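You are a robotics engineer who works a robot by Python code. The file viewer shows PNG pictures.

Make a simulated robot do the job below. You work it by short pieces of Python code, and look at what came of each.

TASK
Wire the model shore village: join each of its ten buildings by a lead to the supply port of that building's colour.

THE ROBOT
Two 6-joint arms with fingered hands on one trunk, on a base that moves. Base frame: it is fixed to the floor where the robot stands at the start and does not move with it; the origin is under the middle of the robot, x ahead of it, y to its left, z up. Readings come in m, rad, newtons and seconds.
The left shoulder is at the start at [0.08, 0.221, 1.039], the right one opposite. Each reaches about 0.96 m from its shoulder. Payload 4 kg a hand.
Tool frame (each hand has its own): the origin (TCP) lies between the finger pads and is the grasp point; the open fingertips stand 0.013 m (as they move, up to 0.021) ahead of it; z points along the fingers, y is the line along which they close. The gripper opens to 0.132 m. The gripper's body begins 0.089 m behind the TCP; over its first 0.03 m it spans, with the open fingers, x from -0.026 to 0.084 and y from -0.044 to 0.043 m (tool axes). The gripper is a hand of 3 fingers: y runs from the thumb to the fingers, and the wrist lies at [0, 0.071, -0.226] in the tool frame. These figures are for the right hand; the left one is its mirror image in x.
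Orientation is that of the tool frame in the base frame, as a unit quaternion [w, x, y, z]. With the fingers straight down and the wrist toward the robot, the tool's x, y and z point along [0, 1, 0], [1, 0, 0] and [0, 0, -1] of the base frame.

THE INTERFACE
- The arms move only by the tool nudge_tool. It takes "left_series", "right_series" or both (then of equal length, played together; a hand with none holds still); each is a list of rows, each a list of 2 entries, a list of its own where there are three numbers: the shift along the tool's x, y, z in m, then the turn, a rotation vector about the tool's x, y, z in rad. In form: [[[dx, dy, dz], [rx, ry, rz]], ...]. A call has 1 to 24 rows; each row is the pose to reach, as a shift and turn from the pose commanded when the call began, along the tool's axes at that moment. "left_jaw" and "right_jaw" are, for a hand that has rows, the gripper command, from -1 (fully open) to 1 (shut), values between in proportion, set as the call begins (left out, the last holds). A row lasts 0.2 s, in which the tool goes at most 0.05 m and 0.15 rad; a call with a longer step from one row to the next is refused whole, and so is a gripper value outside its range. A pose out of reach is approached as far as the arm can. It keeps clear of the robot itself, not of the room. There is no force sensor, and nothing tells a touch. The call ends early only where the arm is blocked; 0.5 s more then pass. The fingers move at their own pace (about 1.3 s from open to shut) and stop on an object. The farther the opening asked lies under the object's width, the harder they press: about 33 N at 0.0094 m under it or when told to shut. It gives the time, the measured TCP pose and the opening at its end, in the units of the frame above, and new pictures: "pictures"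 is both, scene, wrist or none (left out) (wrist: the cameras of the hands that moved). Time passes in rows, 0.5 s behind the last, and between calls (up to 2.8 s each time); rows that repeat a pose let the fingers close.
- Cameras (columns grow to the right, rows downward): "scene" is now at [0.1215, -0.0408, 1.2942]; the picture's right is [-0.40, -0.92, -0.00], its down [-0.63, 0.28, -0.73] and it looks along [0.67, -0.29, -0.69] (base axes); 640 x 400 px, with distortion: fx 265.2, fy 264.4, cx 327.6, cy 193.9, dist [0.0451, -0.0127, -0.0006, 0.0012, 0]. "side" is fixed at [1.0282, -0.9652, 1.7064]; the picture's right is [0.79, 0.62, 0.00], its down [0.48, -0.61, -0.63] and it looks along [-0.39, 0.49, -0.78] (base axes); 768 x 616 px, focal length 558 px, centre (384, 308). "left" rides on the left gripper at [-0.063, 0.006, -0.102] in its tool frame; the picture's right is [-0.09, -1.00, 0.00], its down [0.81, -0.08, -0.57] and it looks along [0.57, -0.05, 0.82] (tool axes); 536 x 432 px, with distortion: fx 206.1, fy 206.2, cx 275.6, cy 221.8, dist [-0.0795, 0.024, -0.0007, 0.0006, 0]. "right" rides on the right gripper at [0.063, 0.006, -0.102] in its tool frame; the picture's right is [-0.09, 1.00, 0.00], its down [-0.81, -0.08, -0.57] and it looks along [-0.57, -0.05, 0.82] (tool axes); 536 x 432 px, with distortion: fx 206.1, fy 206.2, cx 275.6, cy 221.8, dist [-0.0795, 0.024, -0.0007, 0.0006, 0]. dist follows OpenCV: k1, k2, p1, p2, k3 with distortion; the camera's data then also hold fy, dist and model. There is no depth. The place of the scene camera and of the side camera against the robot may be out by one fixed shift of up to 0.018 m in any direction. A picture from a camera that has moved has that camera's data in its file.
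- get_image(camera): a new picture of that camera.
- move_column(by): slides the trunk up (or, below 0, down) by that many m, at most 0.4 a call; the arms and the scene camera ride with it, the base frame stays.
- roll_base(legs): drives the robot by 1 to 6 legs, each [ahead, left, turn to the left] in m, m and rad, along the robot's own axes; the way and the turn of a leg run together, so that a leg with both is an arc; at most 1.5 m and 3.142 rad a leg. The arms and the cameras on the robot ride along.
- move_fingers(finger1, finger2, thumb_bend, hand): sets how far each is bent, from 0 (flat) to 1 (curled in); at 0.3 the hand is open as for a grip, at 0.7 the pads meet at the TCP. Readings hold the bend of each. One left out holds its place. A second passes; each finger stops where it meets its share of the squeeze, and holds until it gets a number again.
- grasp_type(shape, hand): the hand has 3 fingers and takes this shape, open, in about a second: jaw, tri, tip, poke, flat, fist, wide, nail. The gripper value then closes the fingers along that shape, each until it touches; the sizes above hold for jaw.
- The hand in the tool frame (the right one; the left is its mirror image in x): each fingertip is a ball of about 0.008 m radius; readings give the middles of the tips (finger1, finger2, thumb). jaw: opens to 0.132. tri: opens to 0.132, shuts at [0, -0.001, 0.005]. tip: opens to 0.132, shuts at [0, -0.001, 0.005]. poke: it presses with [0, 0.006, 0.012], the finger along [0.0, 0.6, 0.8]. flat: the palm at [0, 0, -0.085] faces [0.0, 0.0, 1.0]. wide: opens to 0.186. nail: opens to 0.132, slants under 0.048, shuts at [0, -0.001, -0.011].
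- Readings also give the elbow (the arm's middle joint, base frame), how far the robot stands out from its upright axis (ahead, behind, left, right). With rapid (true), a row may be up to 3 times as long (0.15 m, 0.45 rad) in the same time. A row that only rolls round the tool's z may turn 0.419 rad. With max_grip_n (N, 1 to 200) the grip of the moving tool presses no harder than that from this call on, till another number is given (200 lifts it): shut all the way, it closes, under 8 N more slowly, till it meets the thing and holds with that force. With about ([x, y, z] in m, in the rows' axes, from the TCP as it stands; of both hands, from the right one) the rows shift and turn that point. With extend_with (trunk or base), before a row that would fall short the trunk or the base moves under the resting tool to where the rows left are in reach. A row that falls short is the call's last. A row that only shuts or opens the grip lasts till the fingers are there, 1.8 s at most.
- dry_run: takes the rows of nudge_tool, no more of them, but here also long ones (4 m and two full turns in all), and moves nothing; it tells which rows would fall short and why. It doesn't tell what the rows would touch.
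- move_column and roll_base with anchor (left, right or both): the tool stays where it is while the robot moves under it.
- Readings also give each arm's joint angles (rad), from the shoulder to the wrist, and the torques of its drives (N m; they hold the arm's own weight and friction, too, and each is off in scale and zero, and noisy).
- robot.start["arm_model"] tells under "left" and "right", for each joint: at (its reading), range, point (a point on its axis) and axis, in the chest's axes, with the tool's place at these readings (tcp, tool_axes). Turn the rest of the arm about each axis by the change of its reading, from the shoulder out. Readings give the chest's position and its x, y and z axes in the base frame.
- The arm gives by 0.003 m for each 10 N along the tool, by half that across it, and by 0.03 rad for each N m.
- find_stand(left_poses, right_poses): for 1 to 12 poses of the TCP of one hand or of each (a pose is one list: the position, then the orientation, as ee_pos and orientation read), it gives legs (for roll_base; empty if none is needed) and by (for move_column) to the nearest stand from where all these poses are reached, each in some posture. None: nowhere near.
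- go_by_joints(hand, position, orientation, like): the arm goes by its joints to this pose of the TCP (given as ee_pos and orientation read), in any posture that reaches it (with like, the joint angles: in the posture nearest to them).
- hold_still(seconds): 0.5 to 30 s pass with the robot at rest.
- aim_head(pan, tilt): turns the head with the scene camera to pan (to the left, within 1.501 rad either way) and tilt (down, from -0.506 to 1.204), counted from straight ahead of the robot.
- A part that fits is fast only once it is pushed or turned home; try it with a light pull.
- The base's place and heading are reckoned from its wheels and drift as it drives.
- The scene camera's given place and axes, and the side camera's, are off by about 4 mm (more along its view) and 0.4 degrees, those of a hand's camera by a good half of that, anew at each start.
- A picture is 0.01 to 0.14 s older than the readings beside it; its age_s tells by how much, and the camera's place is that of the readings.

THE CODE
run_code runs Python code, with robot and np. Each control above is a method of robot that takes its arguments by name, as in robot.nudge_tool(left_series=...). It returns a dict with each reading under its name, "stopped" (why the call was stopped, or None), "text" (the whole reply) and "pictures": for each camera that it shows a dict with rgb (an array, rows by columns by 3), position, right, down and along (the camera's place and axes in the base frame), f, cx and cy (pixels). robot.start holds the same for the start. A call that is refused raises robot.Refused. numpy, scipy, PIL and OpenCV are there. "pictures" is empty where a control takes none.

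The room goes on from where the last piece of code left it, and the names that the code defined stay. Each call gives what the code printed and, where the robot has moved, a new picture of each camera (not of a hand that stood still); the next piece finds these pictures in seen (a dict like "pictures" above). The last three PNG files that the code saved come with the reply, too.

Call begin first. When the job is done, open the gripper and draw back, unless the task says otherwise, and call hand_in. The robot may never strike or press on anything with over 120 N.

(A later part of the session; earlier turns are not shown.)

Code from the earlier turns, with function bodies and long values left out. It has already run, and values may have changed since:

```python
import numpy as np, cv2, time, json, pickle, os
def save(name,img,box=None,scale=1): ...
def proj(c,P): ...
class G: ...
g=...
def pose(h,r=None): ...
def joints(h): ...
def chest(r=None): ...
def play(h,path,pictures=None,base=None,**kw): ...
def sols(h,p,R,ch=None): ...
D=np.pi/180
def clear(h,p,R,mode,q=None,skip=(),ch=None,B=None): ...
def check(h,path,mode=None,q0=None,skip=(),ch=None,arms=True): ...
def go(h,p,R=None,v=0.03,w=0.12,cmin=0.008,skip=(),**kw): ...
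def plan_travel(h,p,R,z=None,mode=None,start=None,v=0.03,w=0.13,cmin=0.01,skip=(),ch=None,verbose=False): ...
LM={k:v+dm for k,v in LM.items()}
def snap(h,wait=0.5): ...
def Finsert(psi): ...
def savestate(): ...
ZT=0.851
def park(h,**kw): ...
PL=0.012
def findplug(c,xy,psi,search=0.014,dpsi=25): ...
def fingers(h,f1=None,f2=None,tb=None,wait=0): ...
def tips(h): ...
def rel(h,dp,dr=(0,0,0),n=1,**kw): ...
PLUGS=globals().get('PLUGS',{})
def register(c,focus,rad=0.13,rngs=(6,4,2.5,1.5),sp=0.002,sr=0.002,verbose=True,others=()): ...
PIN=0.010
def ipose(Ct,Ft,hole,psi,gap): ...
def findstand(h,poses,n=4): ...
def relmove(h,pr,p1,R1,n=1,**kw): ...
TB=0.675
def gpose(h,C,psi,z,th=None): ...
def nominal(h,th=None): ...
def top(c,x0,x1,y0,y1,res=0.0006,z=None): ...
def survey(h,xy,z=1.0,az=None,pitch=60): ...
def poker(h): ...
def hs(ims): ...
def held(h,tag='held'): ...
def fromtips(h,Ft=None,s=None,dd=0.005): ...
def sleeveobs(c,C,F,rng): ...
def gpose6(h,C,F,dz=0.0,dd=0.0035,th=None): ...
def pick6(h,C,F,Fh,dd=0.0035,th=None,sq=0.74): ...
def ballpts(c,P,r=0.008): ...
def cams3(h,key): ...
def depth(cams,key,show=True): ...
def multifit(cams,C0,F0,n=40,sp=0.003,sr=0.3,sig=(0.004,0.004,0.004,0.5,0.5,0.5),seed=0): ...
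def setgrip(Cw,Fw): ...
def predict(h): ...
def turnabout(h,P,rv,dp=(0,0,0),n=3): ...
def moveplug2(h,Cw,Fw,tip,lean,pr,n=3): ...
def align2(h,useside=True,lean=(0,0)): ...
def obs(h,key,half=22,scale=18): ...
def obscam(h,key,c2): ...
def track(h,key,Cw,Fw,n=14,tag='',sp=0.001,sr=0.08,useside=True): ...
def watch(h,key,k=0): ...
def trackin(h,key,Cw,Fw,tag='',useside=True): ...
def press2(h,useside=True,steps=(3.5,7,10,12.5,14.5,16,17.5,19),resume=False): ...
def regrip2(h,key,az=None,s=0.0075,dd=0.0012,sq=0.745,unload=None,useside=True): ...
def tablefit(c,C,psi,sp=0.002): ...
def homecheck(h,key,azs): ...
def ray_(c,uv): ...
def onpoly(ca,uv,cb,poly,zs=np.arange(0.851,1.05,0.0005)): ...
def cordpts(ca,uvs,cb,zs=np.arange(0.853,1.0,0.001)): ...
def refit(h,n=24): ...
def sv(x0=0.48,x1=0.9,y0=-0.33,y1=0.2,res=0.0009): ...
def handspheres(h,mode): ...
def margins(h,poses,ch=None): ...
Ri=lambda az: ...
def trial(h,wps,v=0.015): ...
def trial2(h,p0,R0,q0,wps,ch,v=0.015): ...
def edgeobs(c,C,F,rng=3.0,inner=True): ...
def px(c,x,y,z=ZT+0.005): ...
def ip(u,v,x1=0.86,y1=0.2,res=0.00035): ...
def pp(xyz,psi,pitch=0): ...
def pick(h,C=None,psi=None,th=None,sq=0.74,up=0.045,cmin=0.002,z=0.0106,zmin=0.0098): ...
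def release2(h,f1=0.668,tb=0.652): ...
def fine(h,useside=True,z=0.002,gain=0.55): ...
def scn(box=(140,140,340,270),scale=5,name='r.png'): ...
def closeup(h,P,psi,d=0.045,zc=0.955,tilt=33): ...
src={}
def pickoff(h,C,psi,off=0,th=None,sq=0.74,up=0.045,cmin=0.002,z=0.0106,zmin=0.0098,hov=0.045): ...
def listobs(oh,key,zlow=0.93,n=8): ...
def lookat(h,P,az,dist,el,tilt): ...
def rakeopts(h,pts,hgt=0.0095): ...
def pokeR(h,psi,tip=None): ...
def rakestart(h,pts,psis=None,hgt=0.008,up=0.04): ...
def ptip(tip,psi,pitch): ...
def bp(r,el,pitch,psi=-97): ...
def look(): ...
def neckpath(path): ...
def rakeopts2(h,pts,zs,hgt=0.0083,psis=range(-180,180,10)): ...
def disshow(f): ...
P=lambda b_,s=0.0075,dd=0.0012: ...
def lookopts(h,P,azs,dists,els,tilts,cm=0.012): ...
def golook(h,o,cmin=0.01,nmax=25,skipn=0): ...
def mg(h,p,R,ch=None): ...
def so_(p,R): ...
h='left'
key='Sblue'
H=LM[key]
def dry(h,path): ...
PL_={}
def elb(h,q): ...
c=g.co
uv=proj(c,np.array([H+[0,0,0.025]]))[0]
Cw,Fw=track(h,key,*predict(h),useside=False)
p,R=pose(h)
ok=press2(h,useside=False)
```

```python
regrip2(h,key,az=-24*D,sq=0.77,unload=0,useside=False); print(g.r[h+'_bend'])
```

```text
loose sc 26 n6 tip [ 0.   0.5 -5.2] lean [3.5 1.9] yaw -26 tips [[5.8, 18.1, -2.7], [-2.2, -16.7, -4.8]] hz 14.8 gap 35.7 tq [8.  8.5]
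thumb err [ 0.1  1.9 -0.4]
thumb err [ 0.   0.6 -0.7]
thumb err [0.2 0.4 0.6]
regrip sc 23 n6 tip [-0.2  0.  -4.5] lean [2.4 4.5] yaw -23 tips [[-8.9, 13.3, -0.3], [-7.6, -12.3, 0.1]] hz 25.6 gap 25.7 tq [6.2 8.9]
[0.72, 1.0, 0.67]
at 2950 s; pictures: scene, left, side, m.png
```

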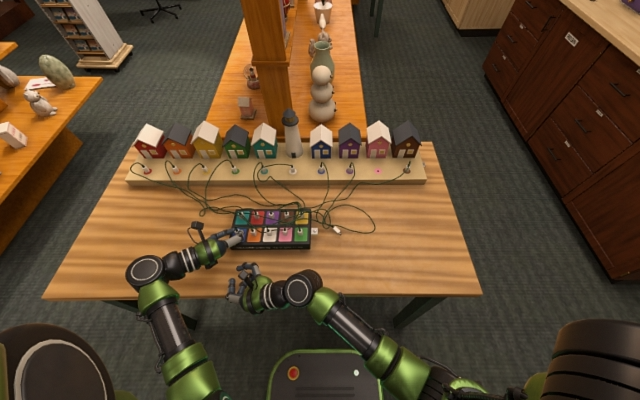

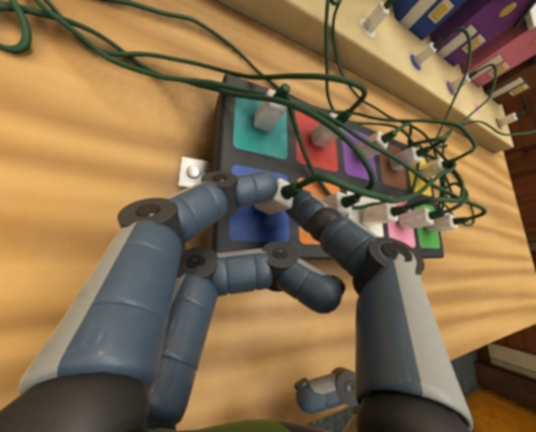

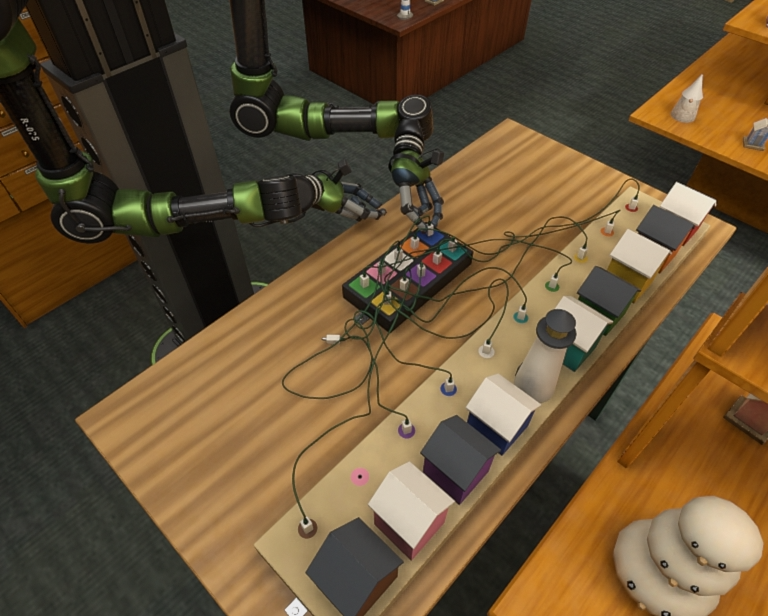

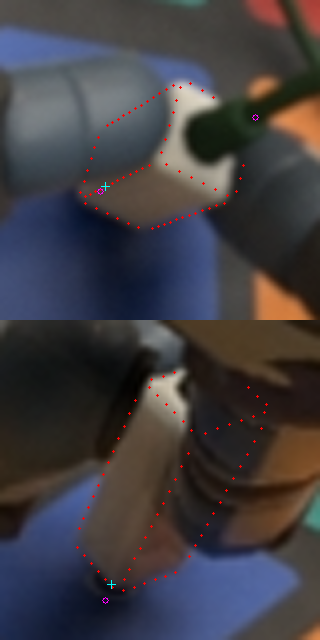

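```python
rel(h,[0.001,0.002,0],n=2)
Cw,Fw=trackin(h,key,g.Cw,g.Fw,tag='upright',useside=False); setgrip(Cw,Fw); g.z0=g.hz-g.err[2]; g.pressed=-g.err[2]*1000; g.dz=g.err[2]*1000
ok=press2(h,useside=False,resume=True,steps=(7.5,10,12,14,16)); print(ok,g.pressed,g.dz)
```

```text
upright sc 22 n4 tip [-0.2  0.1 -4.5] lean [2.4 2.4] yaw -22 tips [[-8.6, 11.7, -0.1], [-7.0, -12.4, -0.1]] hz 25.2 gap 24.2 tq [8.3 9.2]
 7.5 sc 23 n6 tip [-0.2  0.1 -4.5] lean [2.9 2.1] yaw -22 tips [[-8.5, 12.6, -0.9], [-6.6, -12.8, -0.3]] hz 25.0 gap 25.5 tq [5.3 6.6]
10.0 sc 22 n5 tip [-0.2  0.1 -4.7] lean [3.8 0.6] yaw -22 tips [[-8.7, 12.6, -0.9], [-6.3, -12.7, -0.4]] hz 24.8 gap 25.5 tq [4.7 4.9]
12.0 sc 21 n6 tip [-0.1  0.  -5. ] lean [3.9 0.7] yaw -21 tips [[-8.1, 12.7, -0.7], [-5.7, -12.7, -0.5]] hz 23.8 gap 25.5 tq [3.4 3.8]
14.0 sc 20 n6 tip [-0.2  0.1 -8. ] lean [3.6 0.8] yaw -22 tips [[-7.7, 12.5, -0.7], [-5.3, -12.9, -0.1]] hz 20.4 gap 25.5 tq [4.3 5. ]
16.0 sc 20 n6 tip [-0.1  0.2 -8.7] lean [3.  0.9] yaw -21 tips [[-7.9, 12.6, -0.9], [-5.5, -12.8, -0.4]] hz 20.0 gap 25.5 tq [2.6 3.4]
True 16 -9.734990135255362
at 2957 s; pictures: scene, left, side, m.png
```

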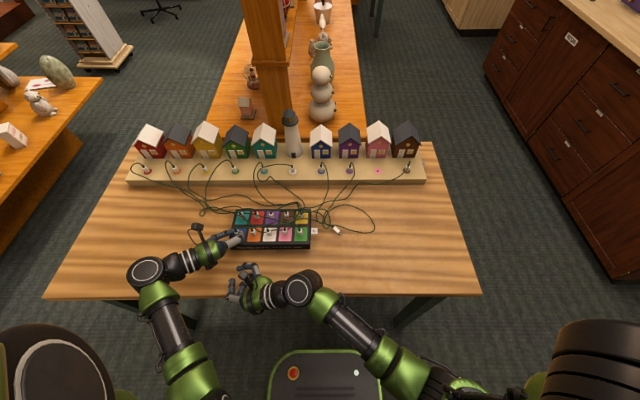

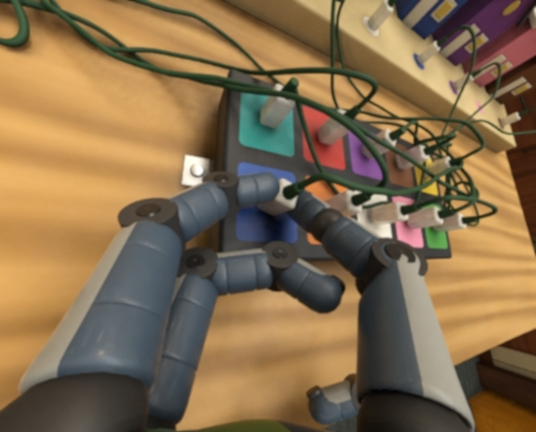

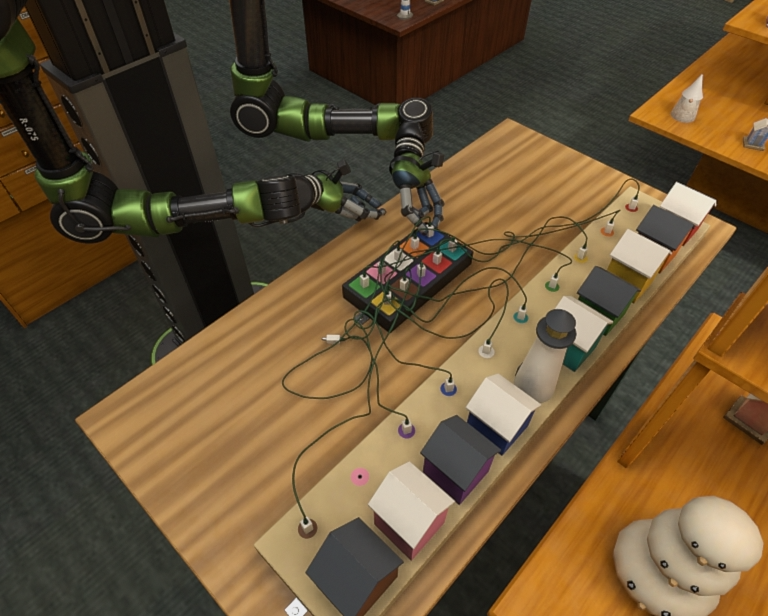

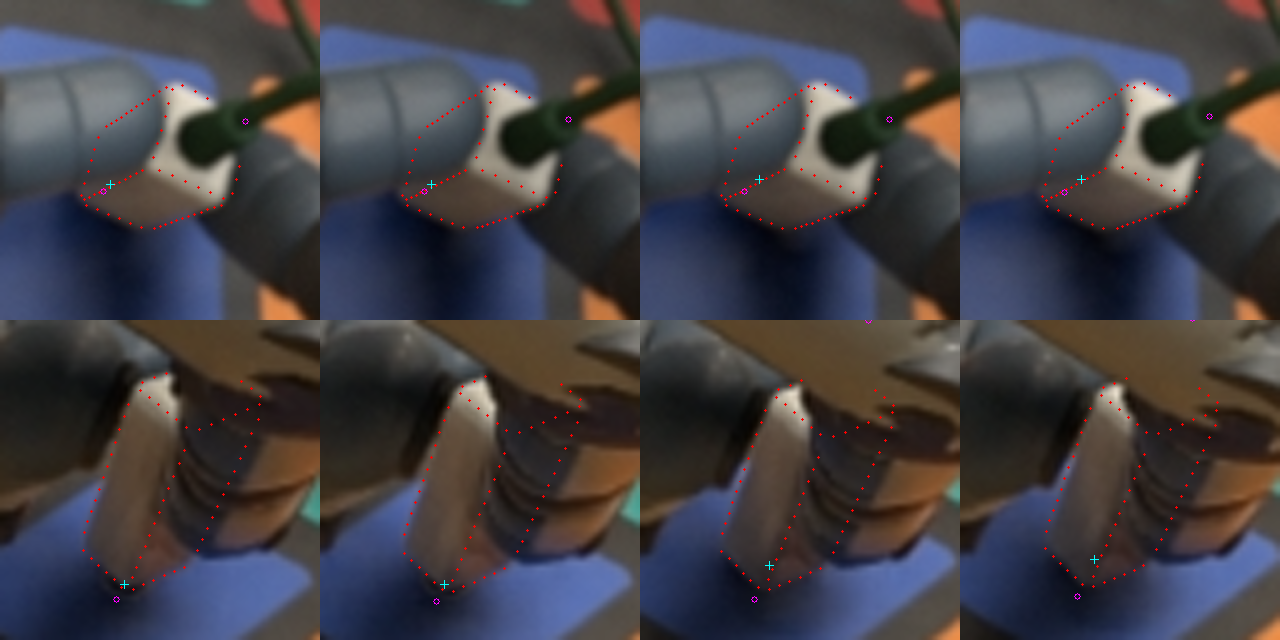

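```python
rel(h,[0.0012,0.0003,0],n=2)
ok=press2(h,useside=False,resume=True,steps=(17.2,)); print(ok,g.pressed,g.dz)
g.pressed-=1.5; release2(h)
go(h,pose(h)[0]+[-0.02,0.02,0.02],v=0.012,cmin=0.003)
c=snap('right'); cl=snap('left')
for k_ in ('Sblue','Sorange','Steal','Sred'): depth([c,cl],k_)
uv=proj(c,np.array([H+[0,0,0.01]]))[0]
save('v1.png',c['rgb'],box=(int(uv[0]-50),int(uv[1]-70),int(uv[0]+130),int(uv[1]+90)),scale=6)
```

```text
17.2 sc 30 n6 tip [-0.1  0.2 -9.1] lean [0.3 2.2] yaw -21 tips [[-6.5, 13.2, 0.1], [-3.5, -13.1, 1.6]] hz 17.8 gap 26.5 tq [2.6 4.2]
True 17.2 -11.875308266195761
gap 34.1 [0.66, 1.0, 0.66]
seated Sblue tip [-0.2 -0.2 -9.2] lean [-1.3 -1.5] rms 0.86 reg 84
Sblue sc 65.9 depth [-8.7, -8.7, -8.7, -8.7, -8.7] sd 0.11 yaw -25 lean [-0.4 -1.3] dist [0.21, 0.2] reg [114, 93]
Sorange sc 63.0 depth [-9.0, -9.0, -8.9, -9.0, -8.9] sd 0.12 yaw -17 lean [ 0.3 -0.9] dist [0.2, 0.22] reg [117, 127]
Steal sc 47.6 depth [-8.7, -8.7, -8.7, -8.7, -8.7] sd 0.12 yaw -10 lean [-0.2  1.6] dist [0.26, 0.23] reg [116, 88]
Sred sc 38.9 depth [-8.5, -8.5, -8.5, -8.5, -8.5] sd 0.16 yaw 10 lean [0.8 0.8] dist [0.25, 0.25] reg [118, 129]
at 2966 s; pictures: scene, left, side, m.png, s.png, v1.png
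```

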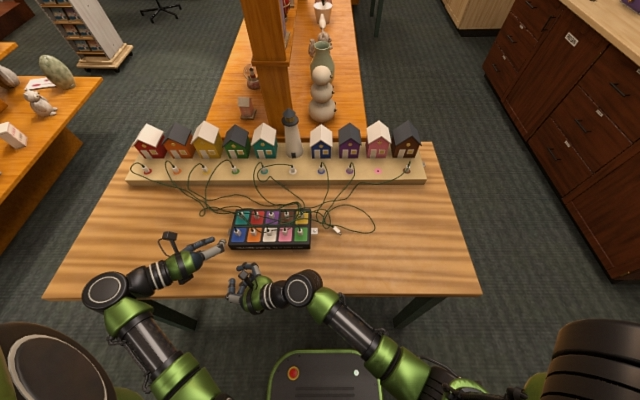

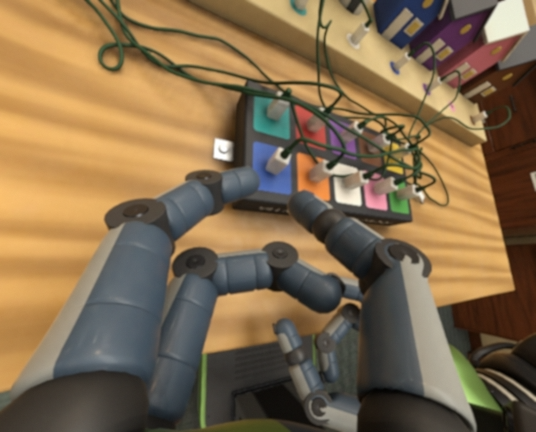

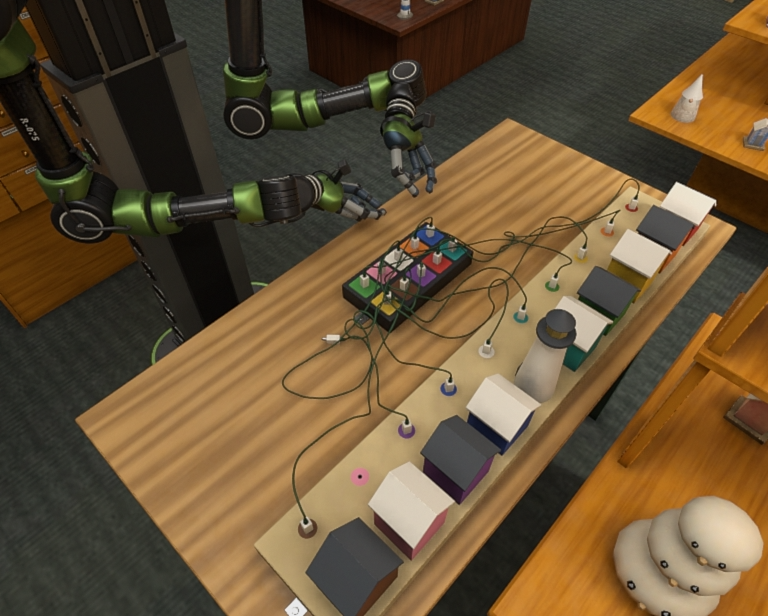

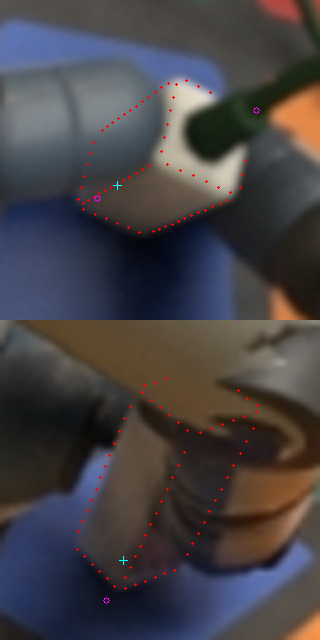

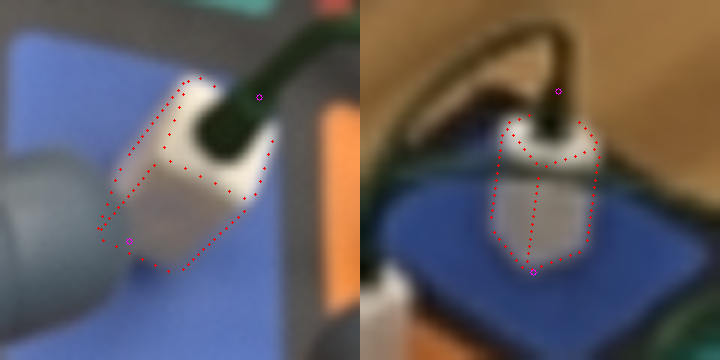

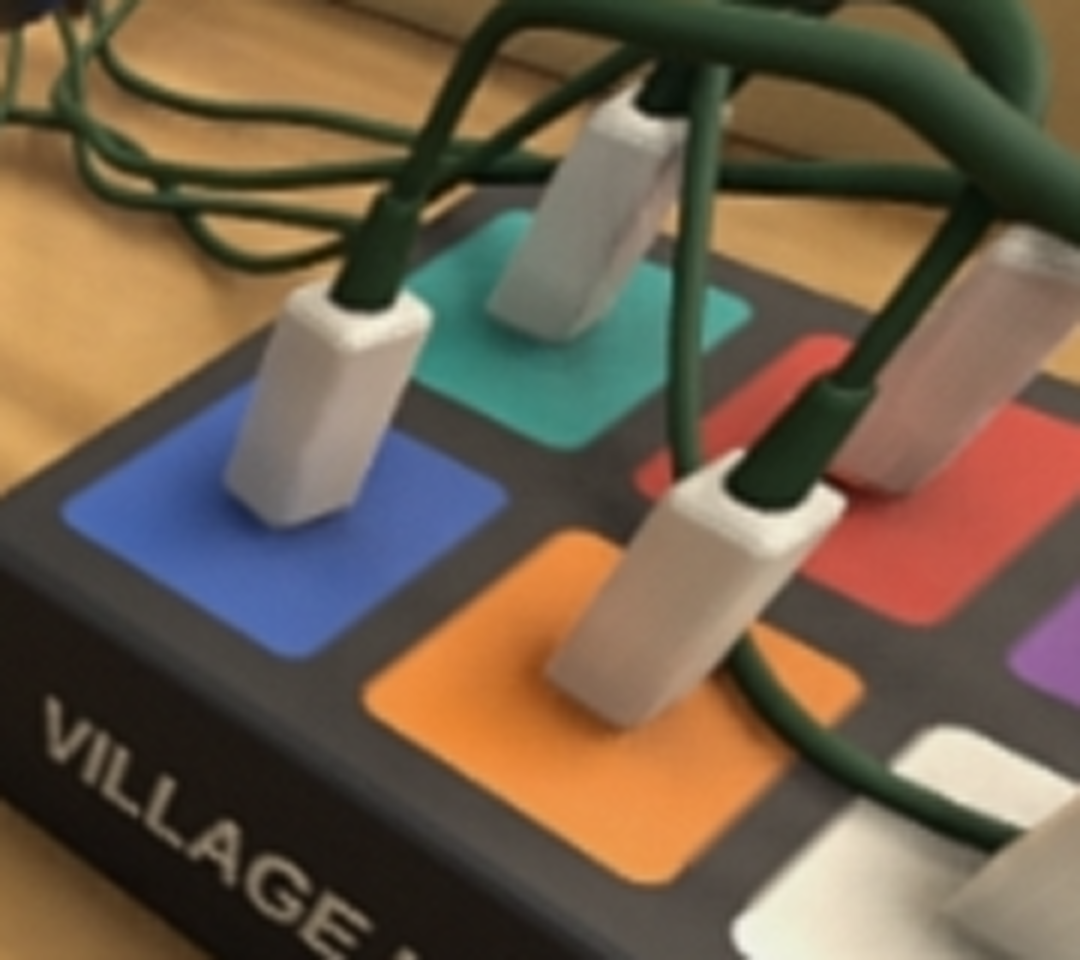

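```python
g.useobs=False; savestate()
p0,R0=pose('right')
path,k=trial('right',[(p0+[-0.005,-0.13,0.0],R0)],v=0.02); print(k,dry('right',path)[:100])
if k['m']>0.05 and k['c'][0]>0.02:
    play('right',path)
c=snap('right')
for k_ in ('Swhite','Spink','Sgreen','Spurple','Sbrown','Syellow'): depth([c],k_)
save('v1.png',c['rgb'],box=(280,0,536,220),scale=5)
```

```text
{'m': 0.634, 'c': (0.0344, 'table', 14), 'a': 0.08, 'q': array([-0.5221, -0.3211,  0.    ,  1.9314,  1.1351, -1.2276,  0.5558])} every row is in reach
right fingertips at the last pose, as now bent (base frame): [[0.472, -0.407, 
Swhite sc 38.8 depth [-8.4, -8.2, -8.3, -8.2, -8.3] sd 0.30 yaw -6 lean [ 0.9 -2.2] dist [0.22] reg [218]
Spink sc 41.5 depth [-7.4, -7.4, -7.4, -7.4, -7.4] sd 0.30 yaw -23 lean [0.1 2.4] dist [0.2] reg [177]
Sgreen sc 38.7 depth [-8.4, -8.4, -8.4, -8.4, -8.4] sd 0.31 yaw -22 lean [ 1.1 -2.8] dist [0.19] reg [132]
Spurple sc 29.9 depth [-8.5, -8.5, -8.5, -8.5, -8.6] sd 0.27 yaw -32 lean [1.4 1.7] dist [0.26] reg [217]
Sbrown sc 31.5 depth [-8.7, -8.6, -8.7, -8.7, -8.7] sd 0.25 yaw -7 lean [-1.2  1.2] dist [0.25] reg [177]
Syellow sc 15.8 depth [-8.1, -8.2, -8.1, -8.1, -8.0] sd 0.29 yaw 31 lean [ 0.6 -1.7] dist [0.24] reg [134]
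at 2969 s; pictures: scene, right, side, v1.png
```

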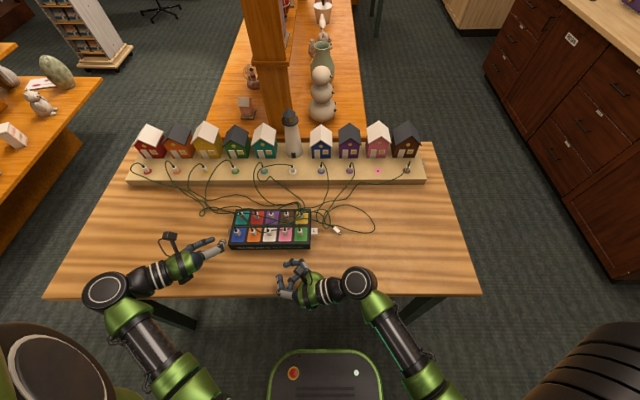

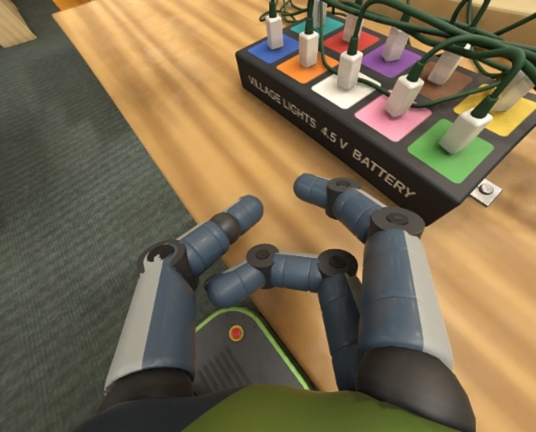

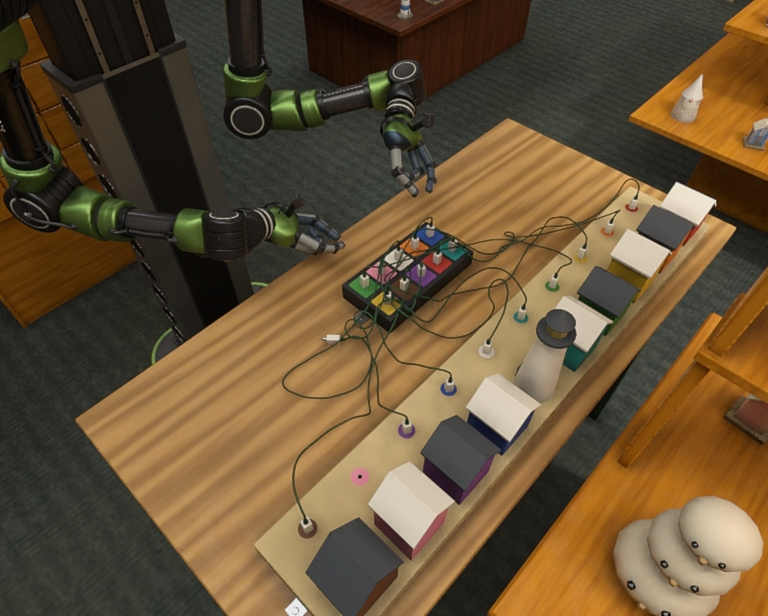

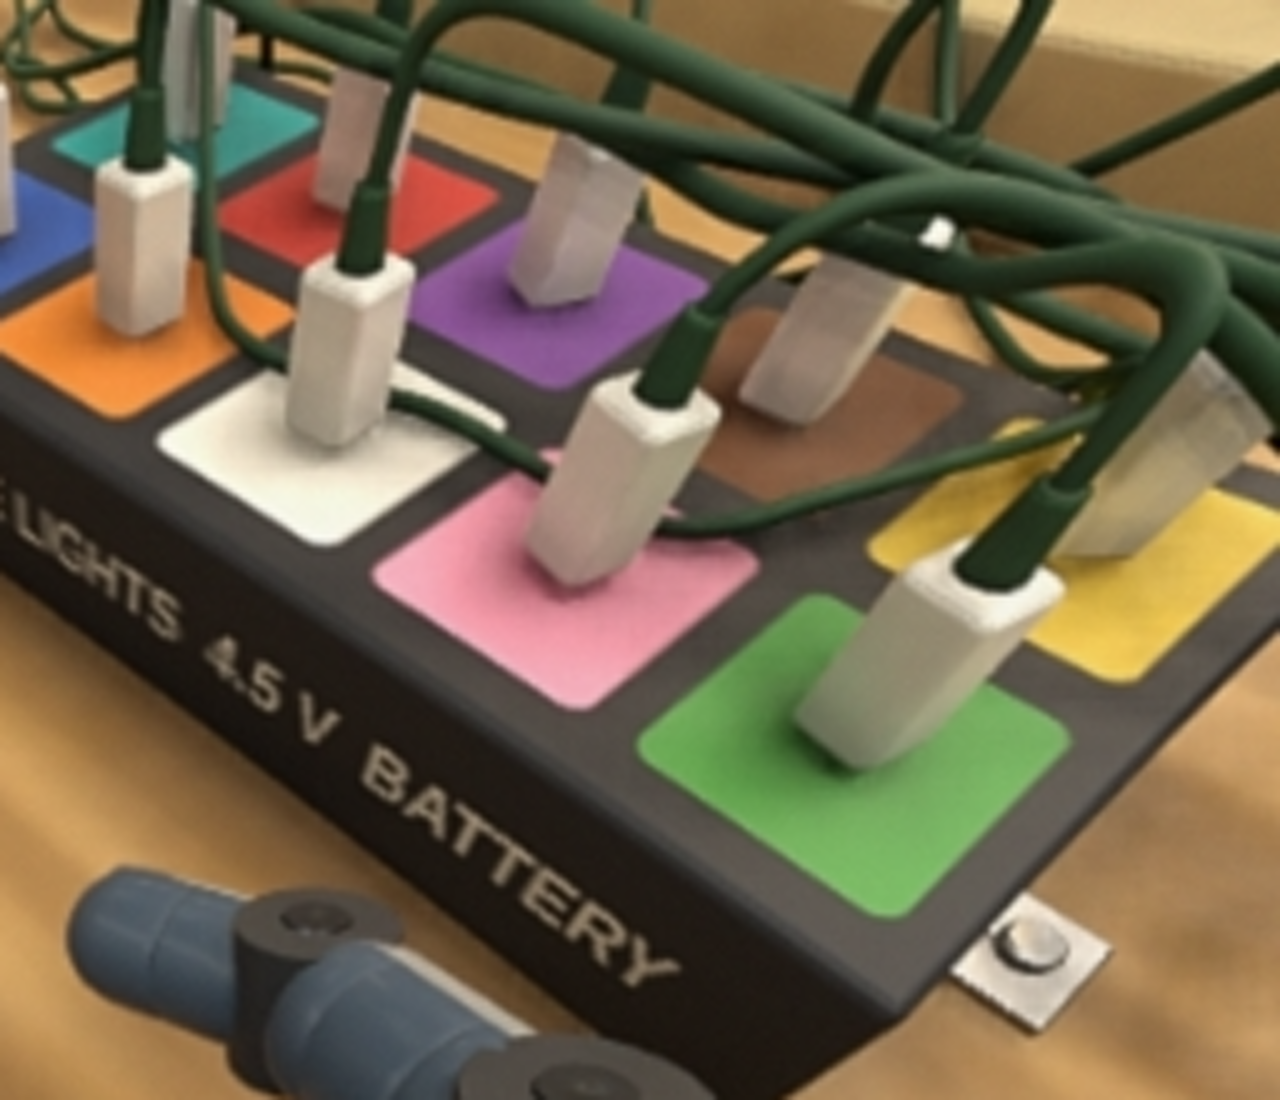

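```python
code='''
def approach(h,key,az,dep=-0.008,f1=0.645,tb=0.66,cmin=0.004,z=None):
    g.key=key; g.az=az; H=LM[key]; Ct,Ft=nominal(h); fingers(h,f1,None,tb)
    p,R=ipose(Ct,Ft,H,az,dep); d=np.array([np.cos(az),np.sin(az),0]); pre=p-0.032*d+[0,0,0.015]
    path,k=plan_travel(h,pre,R,cmin=cmin,z=z)
    if path is None: print(k[:3]); raise RuntimeError('no path')
    print(k['m'],k['c'],k['a']); play(h,path)
def grip_in(h,key,az,yaw,dep,sq=0.77,useside=False,s=0.0075,dd=0.0012):
    H=LM[key]; sb=1 if h=='right' else -1; Ct,Ft=nominal(h)
    Fw=Finsert(yaw); Cw=H+[0,0,dep]-Fw[:,0]*(PL+PIN)
    Cw,Fw=trackin(h,key,Cw,Fw,tag='loose',useside=useside); F=Finsert(az); R=F@Ft.T
    P=lambda b_:np.array([H[0],H[1],Cw[2]])+F@[-s,sb*b_,-dd]
    relmove(h,g.c2['pose'],P(0.0165)-R@tips(h)[2]-0.014*F[:,2]+[0,0,0.002],R,n=4)
    c2=register(snap(h),key,verbose=False); pp_,RR=c2['pose']
    rel(h,P(0.0165)-(pp_+RR@tips(h)[2]),n=4); fingers(h,0.64,None,TB)
    for it in range(3):
        c2=register(snap(h),key,verbose=False); pp_,RR=c2['pose']; e=P(0.0132 if it else 0.0143)-(pp_+RR@tips(h)[2]); print('thumb err',(F.T@e*1000).round(1))
        if it and np.linalg.norm(e)<0.0008: break
        rel(h,e*(0.7 if it else 1),n=2)
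    fingers(h,sq,None,None,wait=0.5); g.key=key; g.az=az
    Cw,Fw=trackin(h,key,Cw,Finsert(0.5*(az+np.arctan2(Fw[1,2],Fw[0,2]))),tag='regrip',useside=useside); setgrip(Cw,Fw); g.z0=g.hz-g.err[2]; g.pressed=-g.err[2]*1000; g.dz=g.err[2]*1000; save('m.png',g.im)
def pressmore(h,steps,useside=False,upright=True):
    key=g.key; ims=[]
    for st in steps:
        l=g.Fw[:2,0]*0.022*0.6 if upright else np.zeros(2); l=np.clip(l,-0.0012,0.0012)
        rel(h,[l[0],l[1],-st/1000],n=2); g.pressed+=st
        Cw,Fw=trackin(h,key,*predict(h),tag='%4.1f'%g.pressed,useside=useside); setgrip(Cw,Fw); ims.append(g.im); g.dz=(g.hz-g.z0)*1000
        if g.dz-g.err[2]*1000<-3.5: print('slipping'); break
    g.m=dict(F=Fw); save('m.png',np.hstack(ims[-4:]))
'''
open('/workdir/lib36.py','w').write(code); exec(code)
key='Spink'; H=LM[key]; h='left'; Ct,Ft=nominal(h)
for az in (-14,-10,-6):
    p,R=ipose(Ct,Ft,H,az*D,-0.0092); print(az,mg(h,p,R),clear(h,p,R,'pinch',skip=('supply','base',key)),check(h,[(p,R)],q0=[q for m,q in sols(h,p,R) if q[5]<0][0],skip=(key,))['a'])
```

```text
-14 (0.52, 2.04) (-0.0021078969754873495, 'Swhite', 2) 0.038
-10 (0.51, 2.05) (2.6269839921364002e-05, 'Swhite', 2) 0.034
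-6 (0.5, 2.06) (0.0023819431293242883, 'Swhite', 2) 0.025
at 2969 s; pictures: none, as the robot has not moved
```

```python
p0,R0=pose('right')
path,k=trial('right',[(p0+[-0.015,-0.045,-0.005],R0)],v=0.02); print(k,dry('right',path)[:60])
if k['m']>0.05 and k['c'][0]>0.02: play('right',path)
approach('left',key,-8*D,dep=-0.0074)
c=snap('right'); save('v1.png',c['rgb'],box=(250,0,536,220),scale=4)
```

```text
{'m': 0.588, 'c': (0.0304, 'table', 14), 'a': 0.171, 'q': array([-0.3733, -0.4024,  0.    ,  1.978 ,  1.1637, -1.3475,  0.4587])} every row is in reach
right fingertips at the last pose, as 
0.276 (0.0222, 'Swhite', 0) 0.055
off by [0.0014 0.1149 0.0233] [ 0.0013 -0.0021 -0.187 ]
at 2972 s; pictures: scene, right, left, side, v1.png
```

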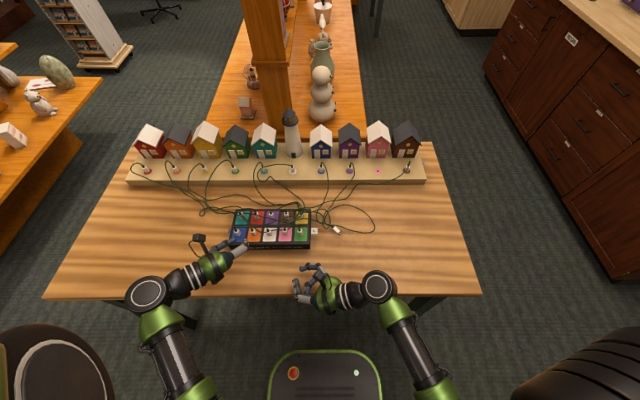

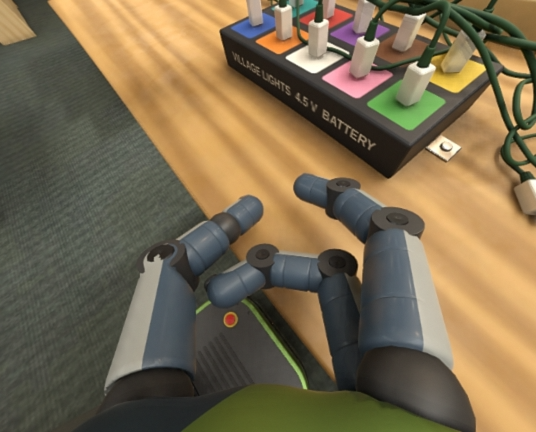

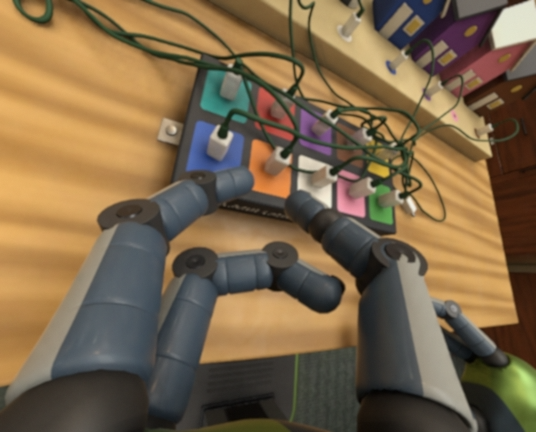

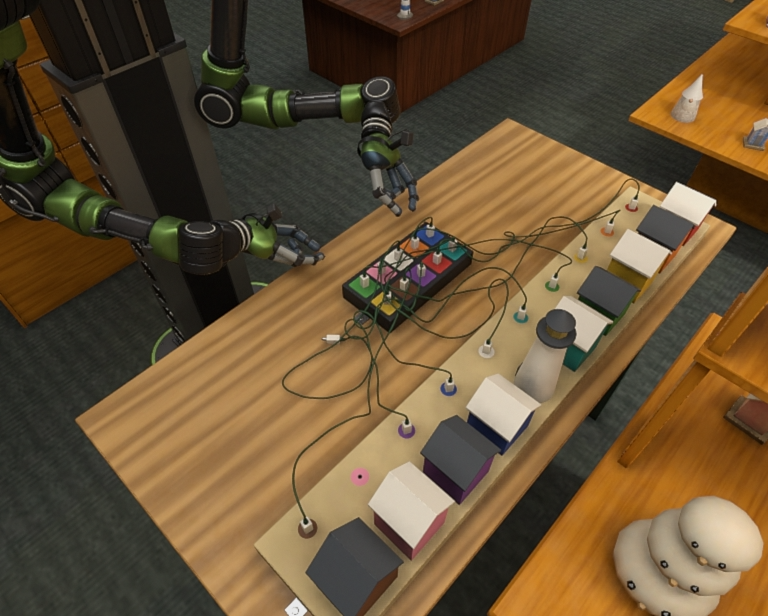

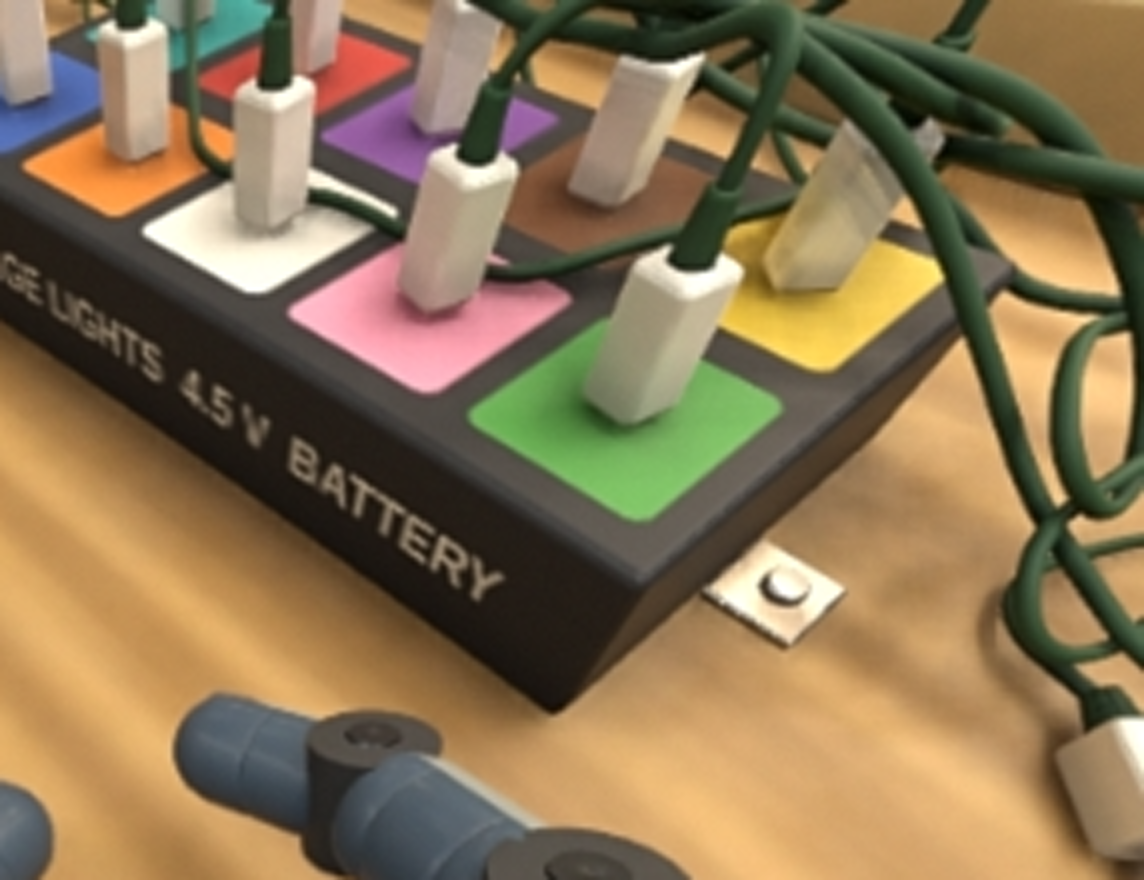

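```python
print(g.r['left_elbow'],elb('left',joints('left')))
go('left',pose('left')[0]+[0.0,0.04,0.10],v=0.02); park('left')
p0,R0=pose('right'); path,k=trial('right',[(p0+[0.03,-0.08,0.12],R0)],v=0.02); print(k,dry('right',path)[:60]); play('right',path)
ca=survey('right',(0.55,-0.62),1.05)
save('v1.png',top(ca,0.52,0.82,-0.82,-0.40,0.0003,ZT+0.002))
r_=findplug(ca,(0.587,-0.573),-150*D,0.02,30); PLUGS['Ab']=r_[:2]; print(r_[0],r_[1]/D,r_[3]['score'])
```

```text
[0.0753, -0.3183, 1.0422] [-0.017  0.153 -0.358]
{'m': 0.207, 'c': (0.0462, 'table', 14), 'a': 0.205, 'q': array([-0.0319, -0.307 ,  0.    ,  2.2636,  1.2327, -1.8004,  0.6851])} every row is in reach
right fingertips at the last pose, as 
[ 0.5874 -0.5705  0.857 ] -144.1102027588933 153.41848754882812
at 2982 s; pictures: scene, right, left, side, v1.png
```

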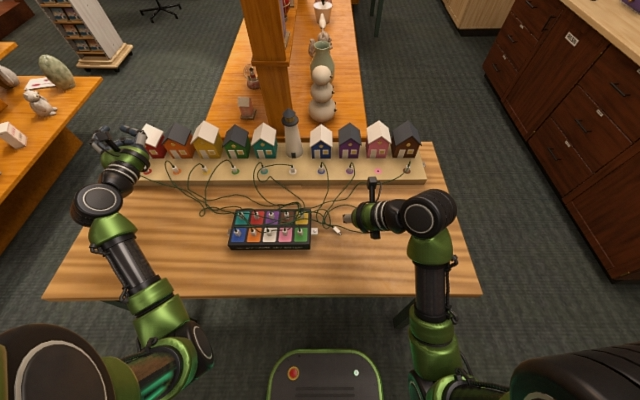

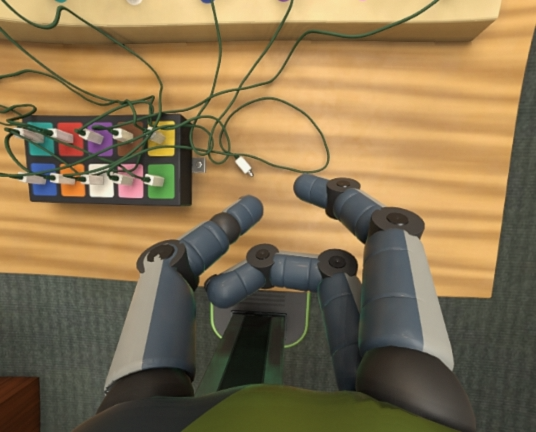

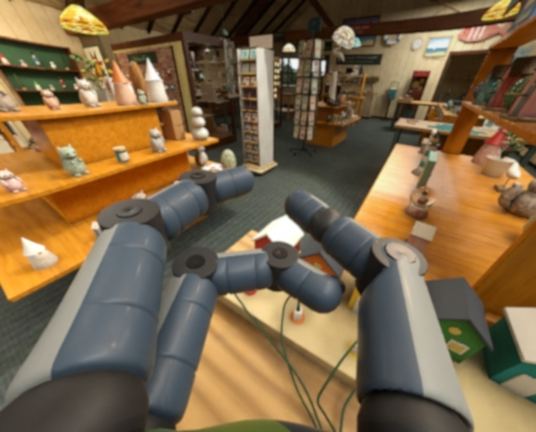

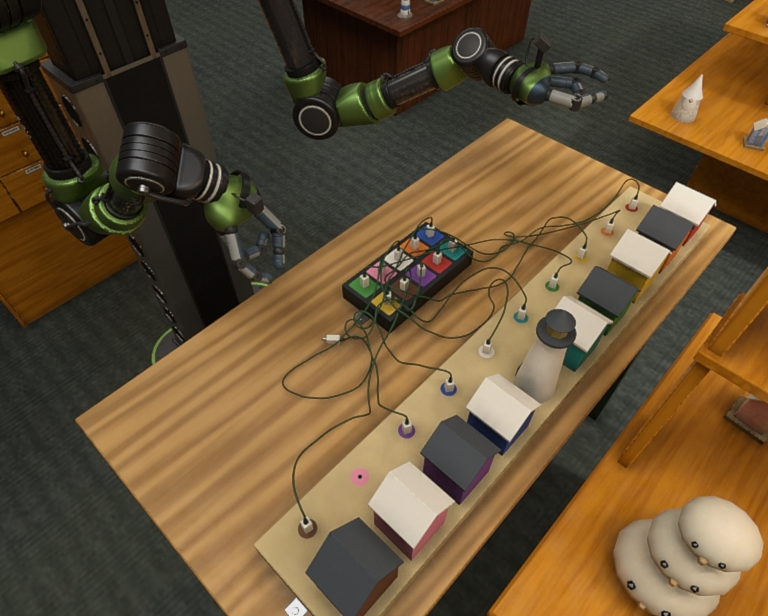

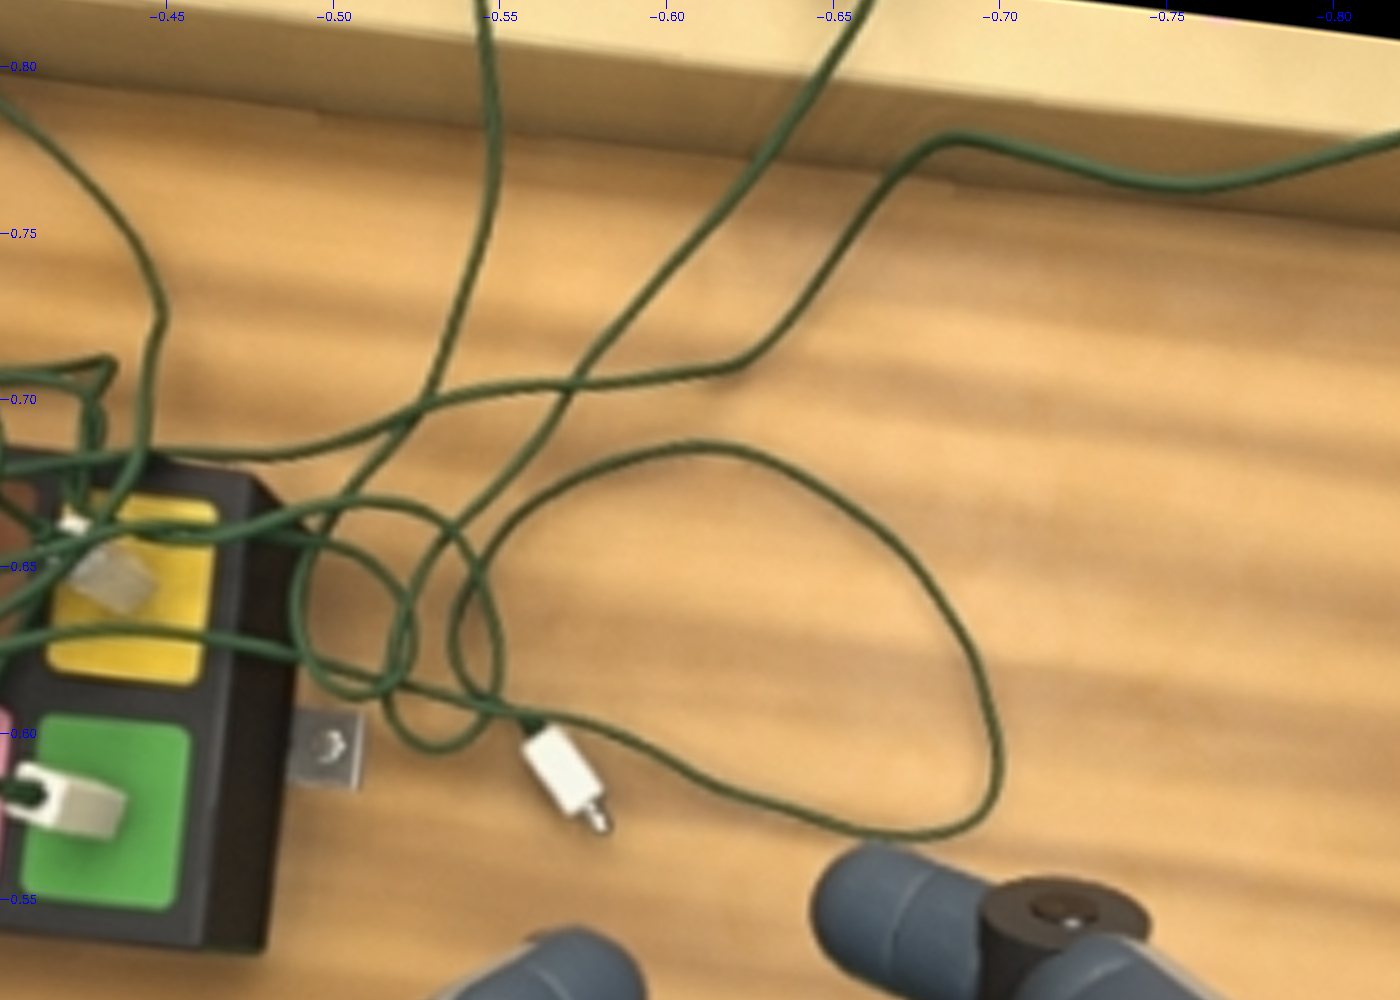

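```python
CA,pA=PLUGS['Ab']; h='right'
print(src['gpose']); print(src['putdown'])
c0,Rc=chest()
def mge(h,p,R,ch=None):
    s=[(round(m,2),round(q[3],2),elb(h,q)[:2].round(2).tolist()) for m,q in sols(h,p,R,ch) if q[5]<0]; return s[0] if s else None
print(clear(h,*gpose(h,CA,pA+np.pi,0.0107),'pinch',skip=('table',)))
for d in ([0,0,0],[0,0,0.06],[0,0,0.12],[-0.04,-0.15,0.06]):
    ch=(c0+Rc@np.array(d),Rc); print(d,mge(h,*gpose(h,CA,pA+np.pi,0.0107),ch),mge(h,*gpose(h,CA,pA+np.pi,0.06),ch),[mge(h,*gpose(h,(0.56,-0.74),a*D,0.03),ch) for a in (90,110,130)])
for ps in (-100,-80,-60):
  for az in (-20,0):
    Ct,Ft=nominal('left'); P_=[gpose('left',np.array([0.56,-0.74,0.857]),ps*D,0.0107),gpose('left',np.array([0.56,-0.74,0.857]),ps*D,0.1),ipose(Ct,Ft,LM['Hpink'],az*D,-0.01),ipose(Ct,Ft,LM['Hpink'],az*D,0.08)]
    print(ps,az,findstand('left',P_,2))
```

```text
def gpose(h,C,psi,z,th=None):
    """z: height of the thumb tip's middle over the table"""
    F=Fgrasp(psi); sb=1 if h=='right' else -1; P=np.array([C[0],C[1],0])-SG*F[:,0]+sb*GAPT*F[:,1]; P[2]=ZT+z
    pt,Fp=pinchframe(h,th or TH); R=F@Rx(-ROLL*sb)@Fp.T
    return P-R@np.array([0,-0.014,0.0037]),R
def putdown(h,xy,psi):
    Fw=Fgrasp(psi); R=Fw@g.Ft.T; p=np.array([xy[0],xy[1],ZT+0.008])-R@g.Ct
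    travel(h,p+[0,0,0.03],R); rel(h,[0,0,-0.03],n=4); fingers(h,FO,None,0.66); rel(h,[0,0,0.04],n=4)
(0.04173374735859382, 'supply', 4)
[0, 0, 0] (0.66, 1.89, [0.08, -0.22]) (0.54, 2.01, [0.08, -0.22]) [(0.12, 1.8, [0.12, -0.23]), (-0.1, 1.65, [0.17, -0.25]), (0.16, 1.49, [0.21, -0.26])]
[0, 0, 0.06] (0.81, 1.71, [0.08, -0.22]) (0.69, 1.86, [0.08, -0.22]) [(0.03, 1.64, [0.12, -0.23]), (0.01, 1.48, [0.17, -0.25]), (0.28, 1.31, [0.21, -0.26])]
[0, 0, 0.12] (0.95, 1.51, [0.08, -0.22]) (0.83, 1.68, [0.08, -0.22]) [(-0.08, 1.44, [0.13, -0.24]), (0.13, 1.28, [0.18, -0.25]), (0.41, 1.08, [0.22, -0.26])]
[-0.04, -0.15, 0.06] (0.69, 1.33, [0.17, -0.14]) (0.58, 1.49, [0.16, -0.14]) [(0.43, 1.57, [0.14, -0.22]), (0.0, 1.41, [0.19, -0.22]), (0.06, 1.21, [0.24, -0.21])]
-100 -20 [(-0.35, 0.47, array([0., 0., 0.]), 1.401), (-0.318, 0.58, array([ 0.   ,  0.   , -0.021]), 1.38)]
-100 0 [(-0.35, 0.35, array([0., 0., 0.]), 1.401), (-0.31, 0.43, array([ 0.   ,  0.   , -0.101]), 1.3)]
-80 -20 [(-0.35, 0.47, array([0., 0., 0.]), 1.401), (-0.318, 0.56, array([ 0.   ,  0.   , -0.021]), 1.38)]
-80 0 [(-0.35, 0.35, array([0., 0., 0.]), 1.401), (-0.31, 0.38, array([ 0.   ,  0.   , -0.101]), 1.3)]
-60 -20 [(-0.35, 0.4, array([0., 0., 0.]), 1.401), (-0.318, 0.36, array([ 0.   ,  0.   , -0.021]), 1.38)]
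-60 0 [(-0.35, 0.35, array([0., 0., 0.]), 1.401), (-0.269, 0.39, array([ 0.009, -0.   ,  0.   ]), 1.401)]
at 2982 s; pictures: none, as the robot has not moved
```

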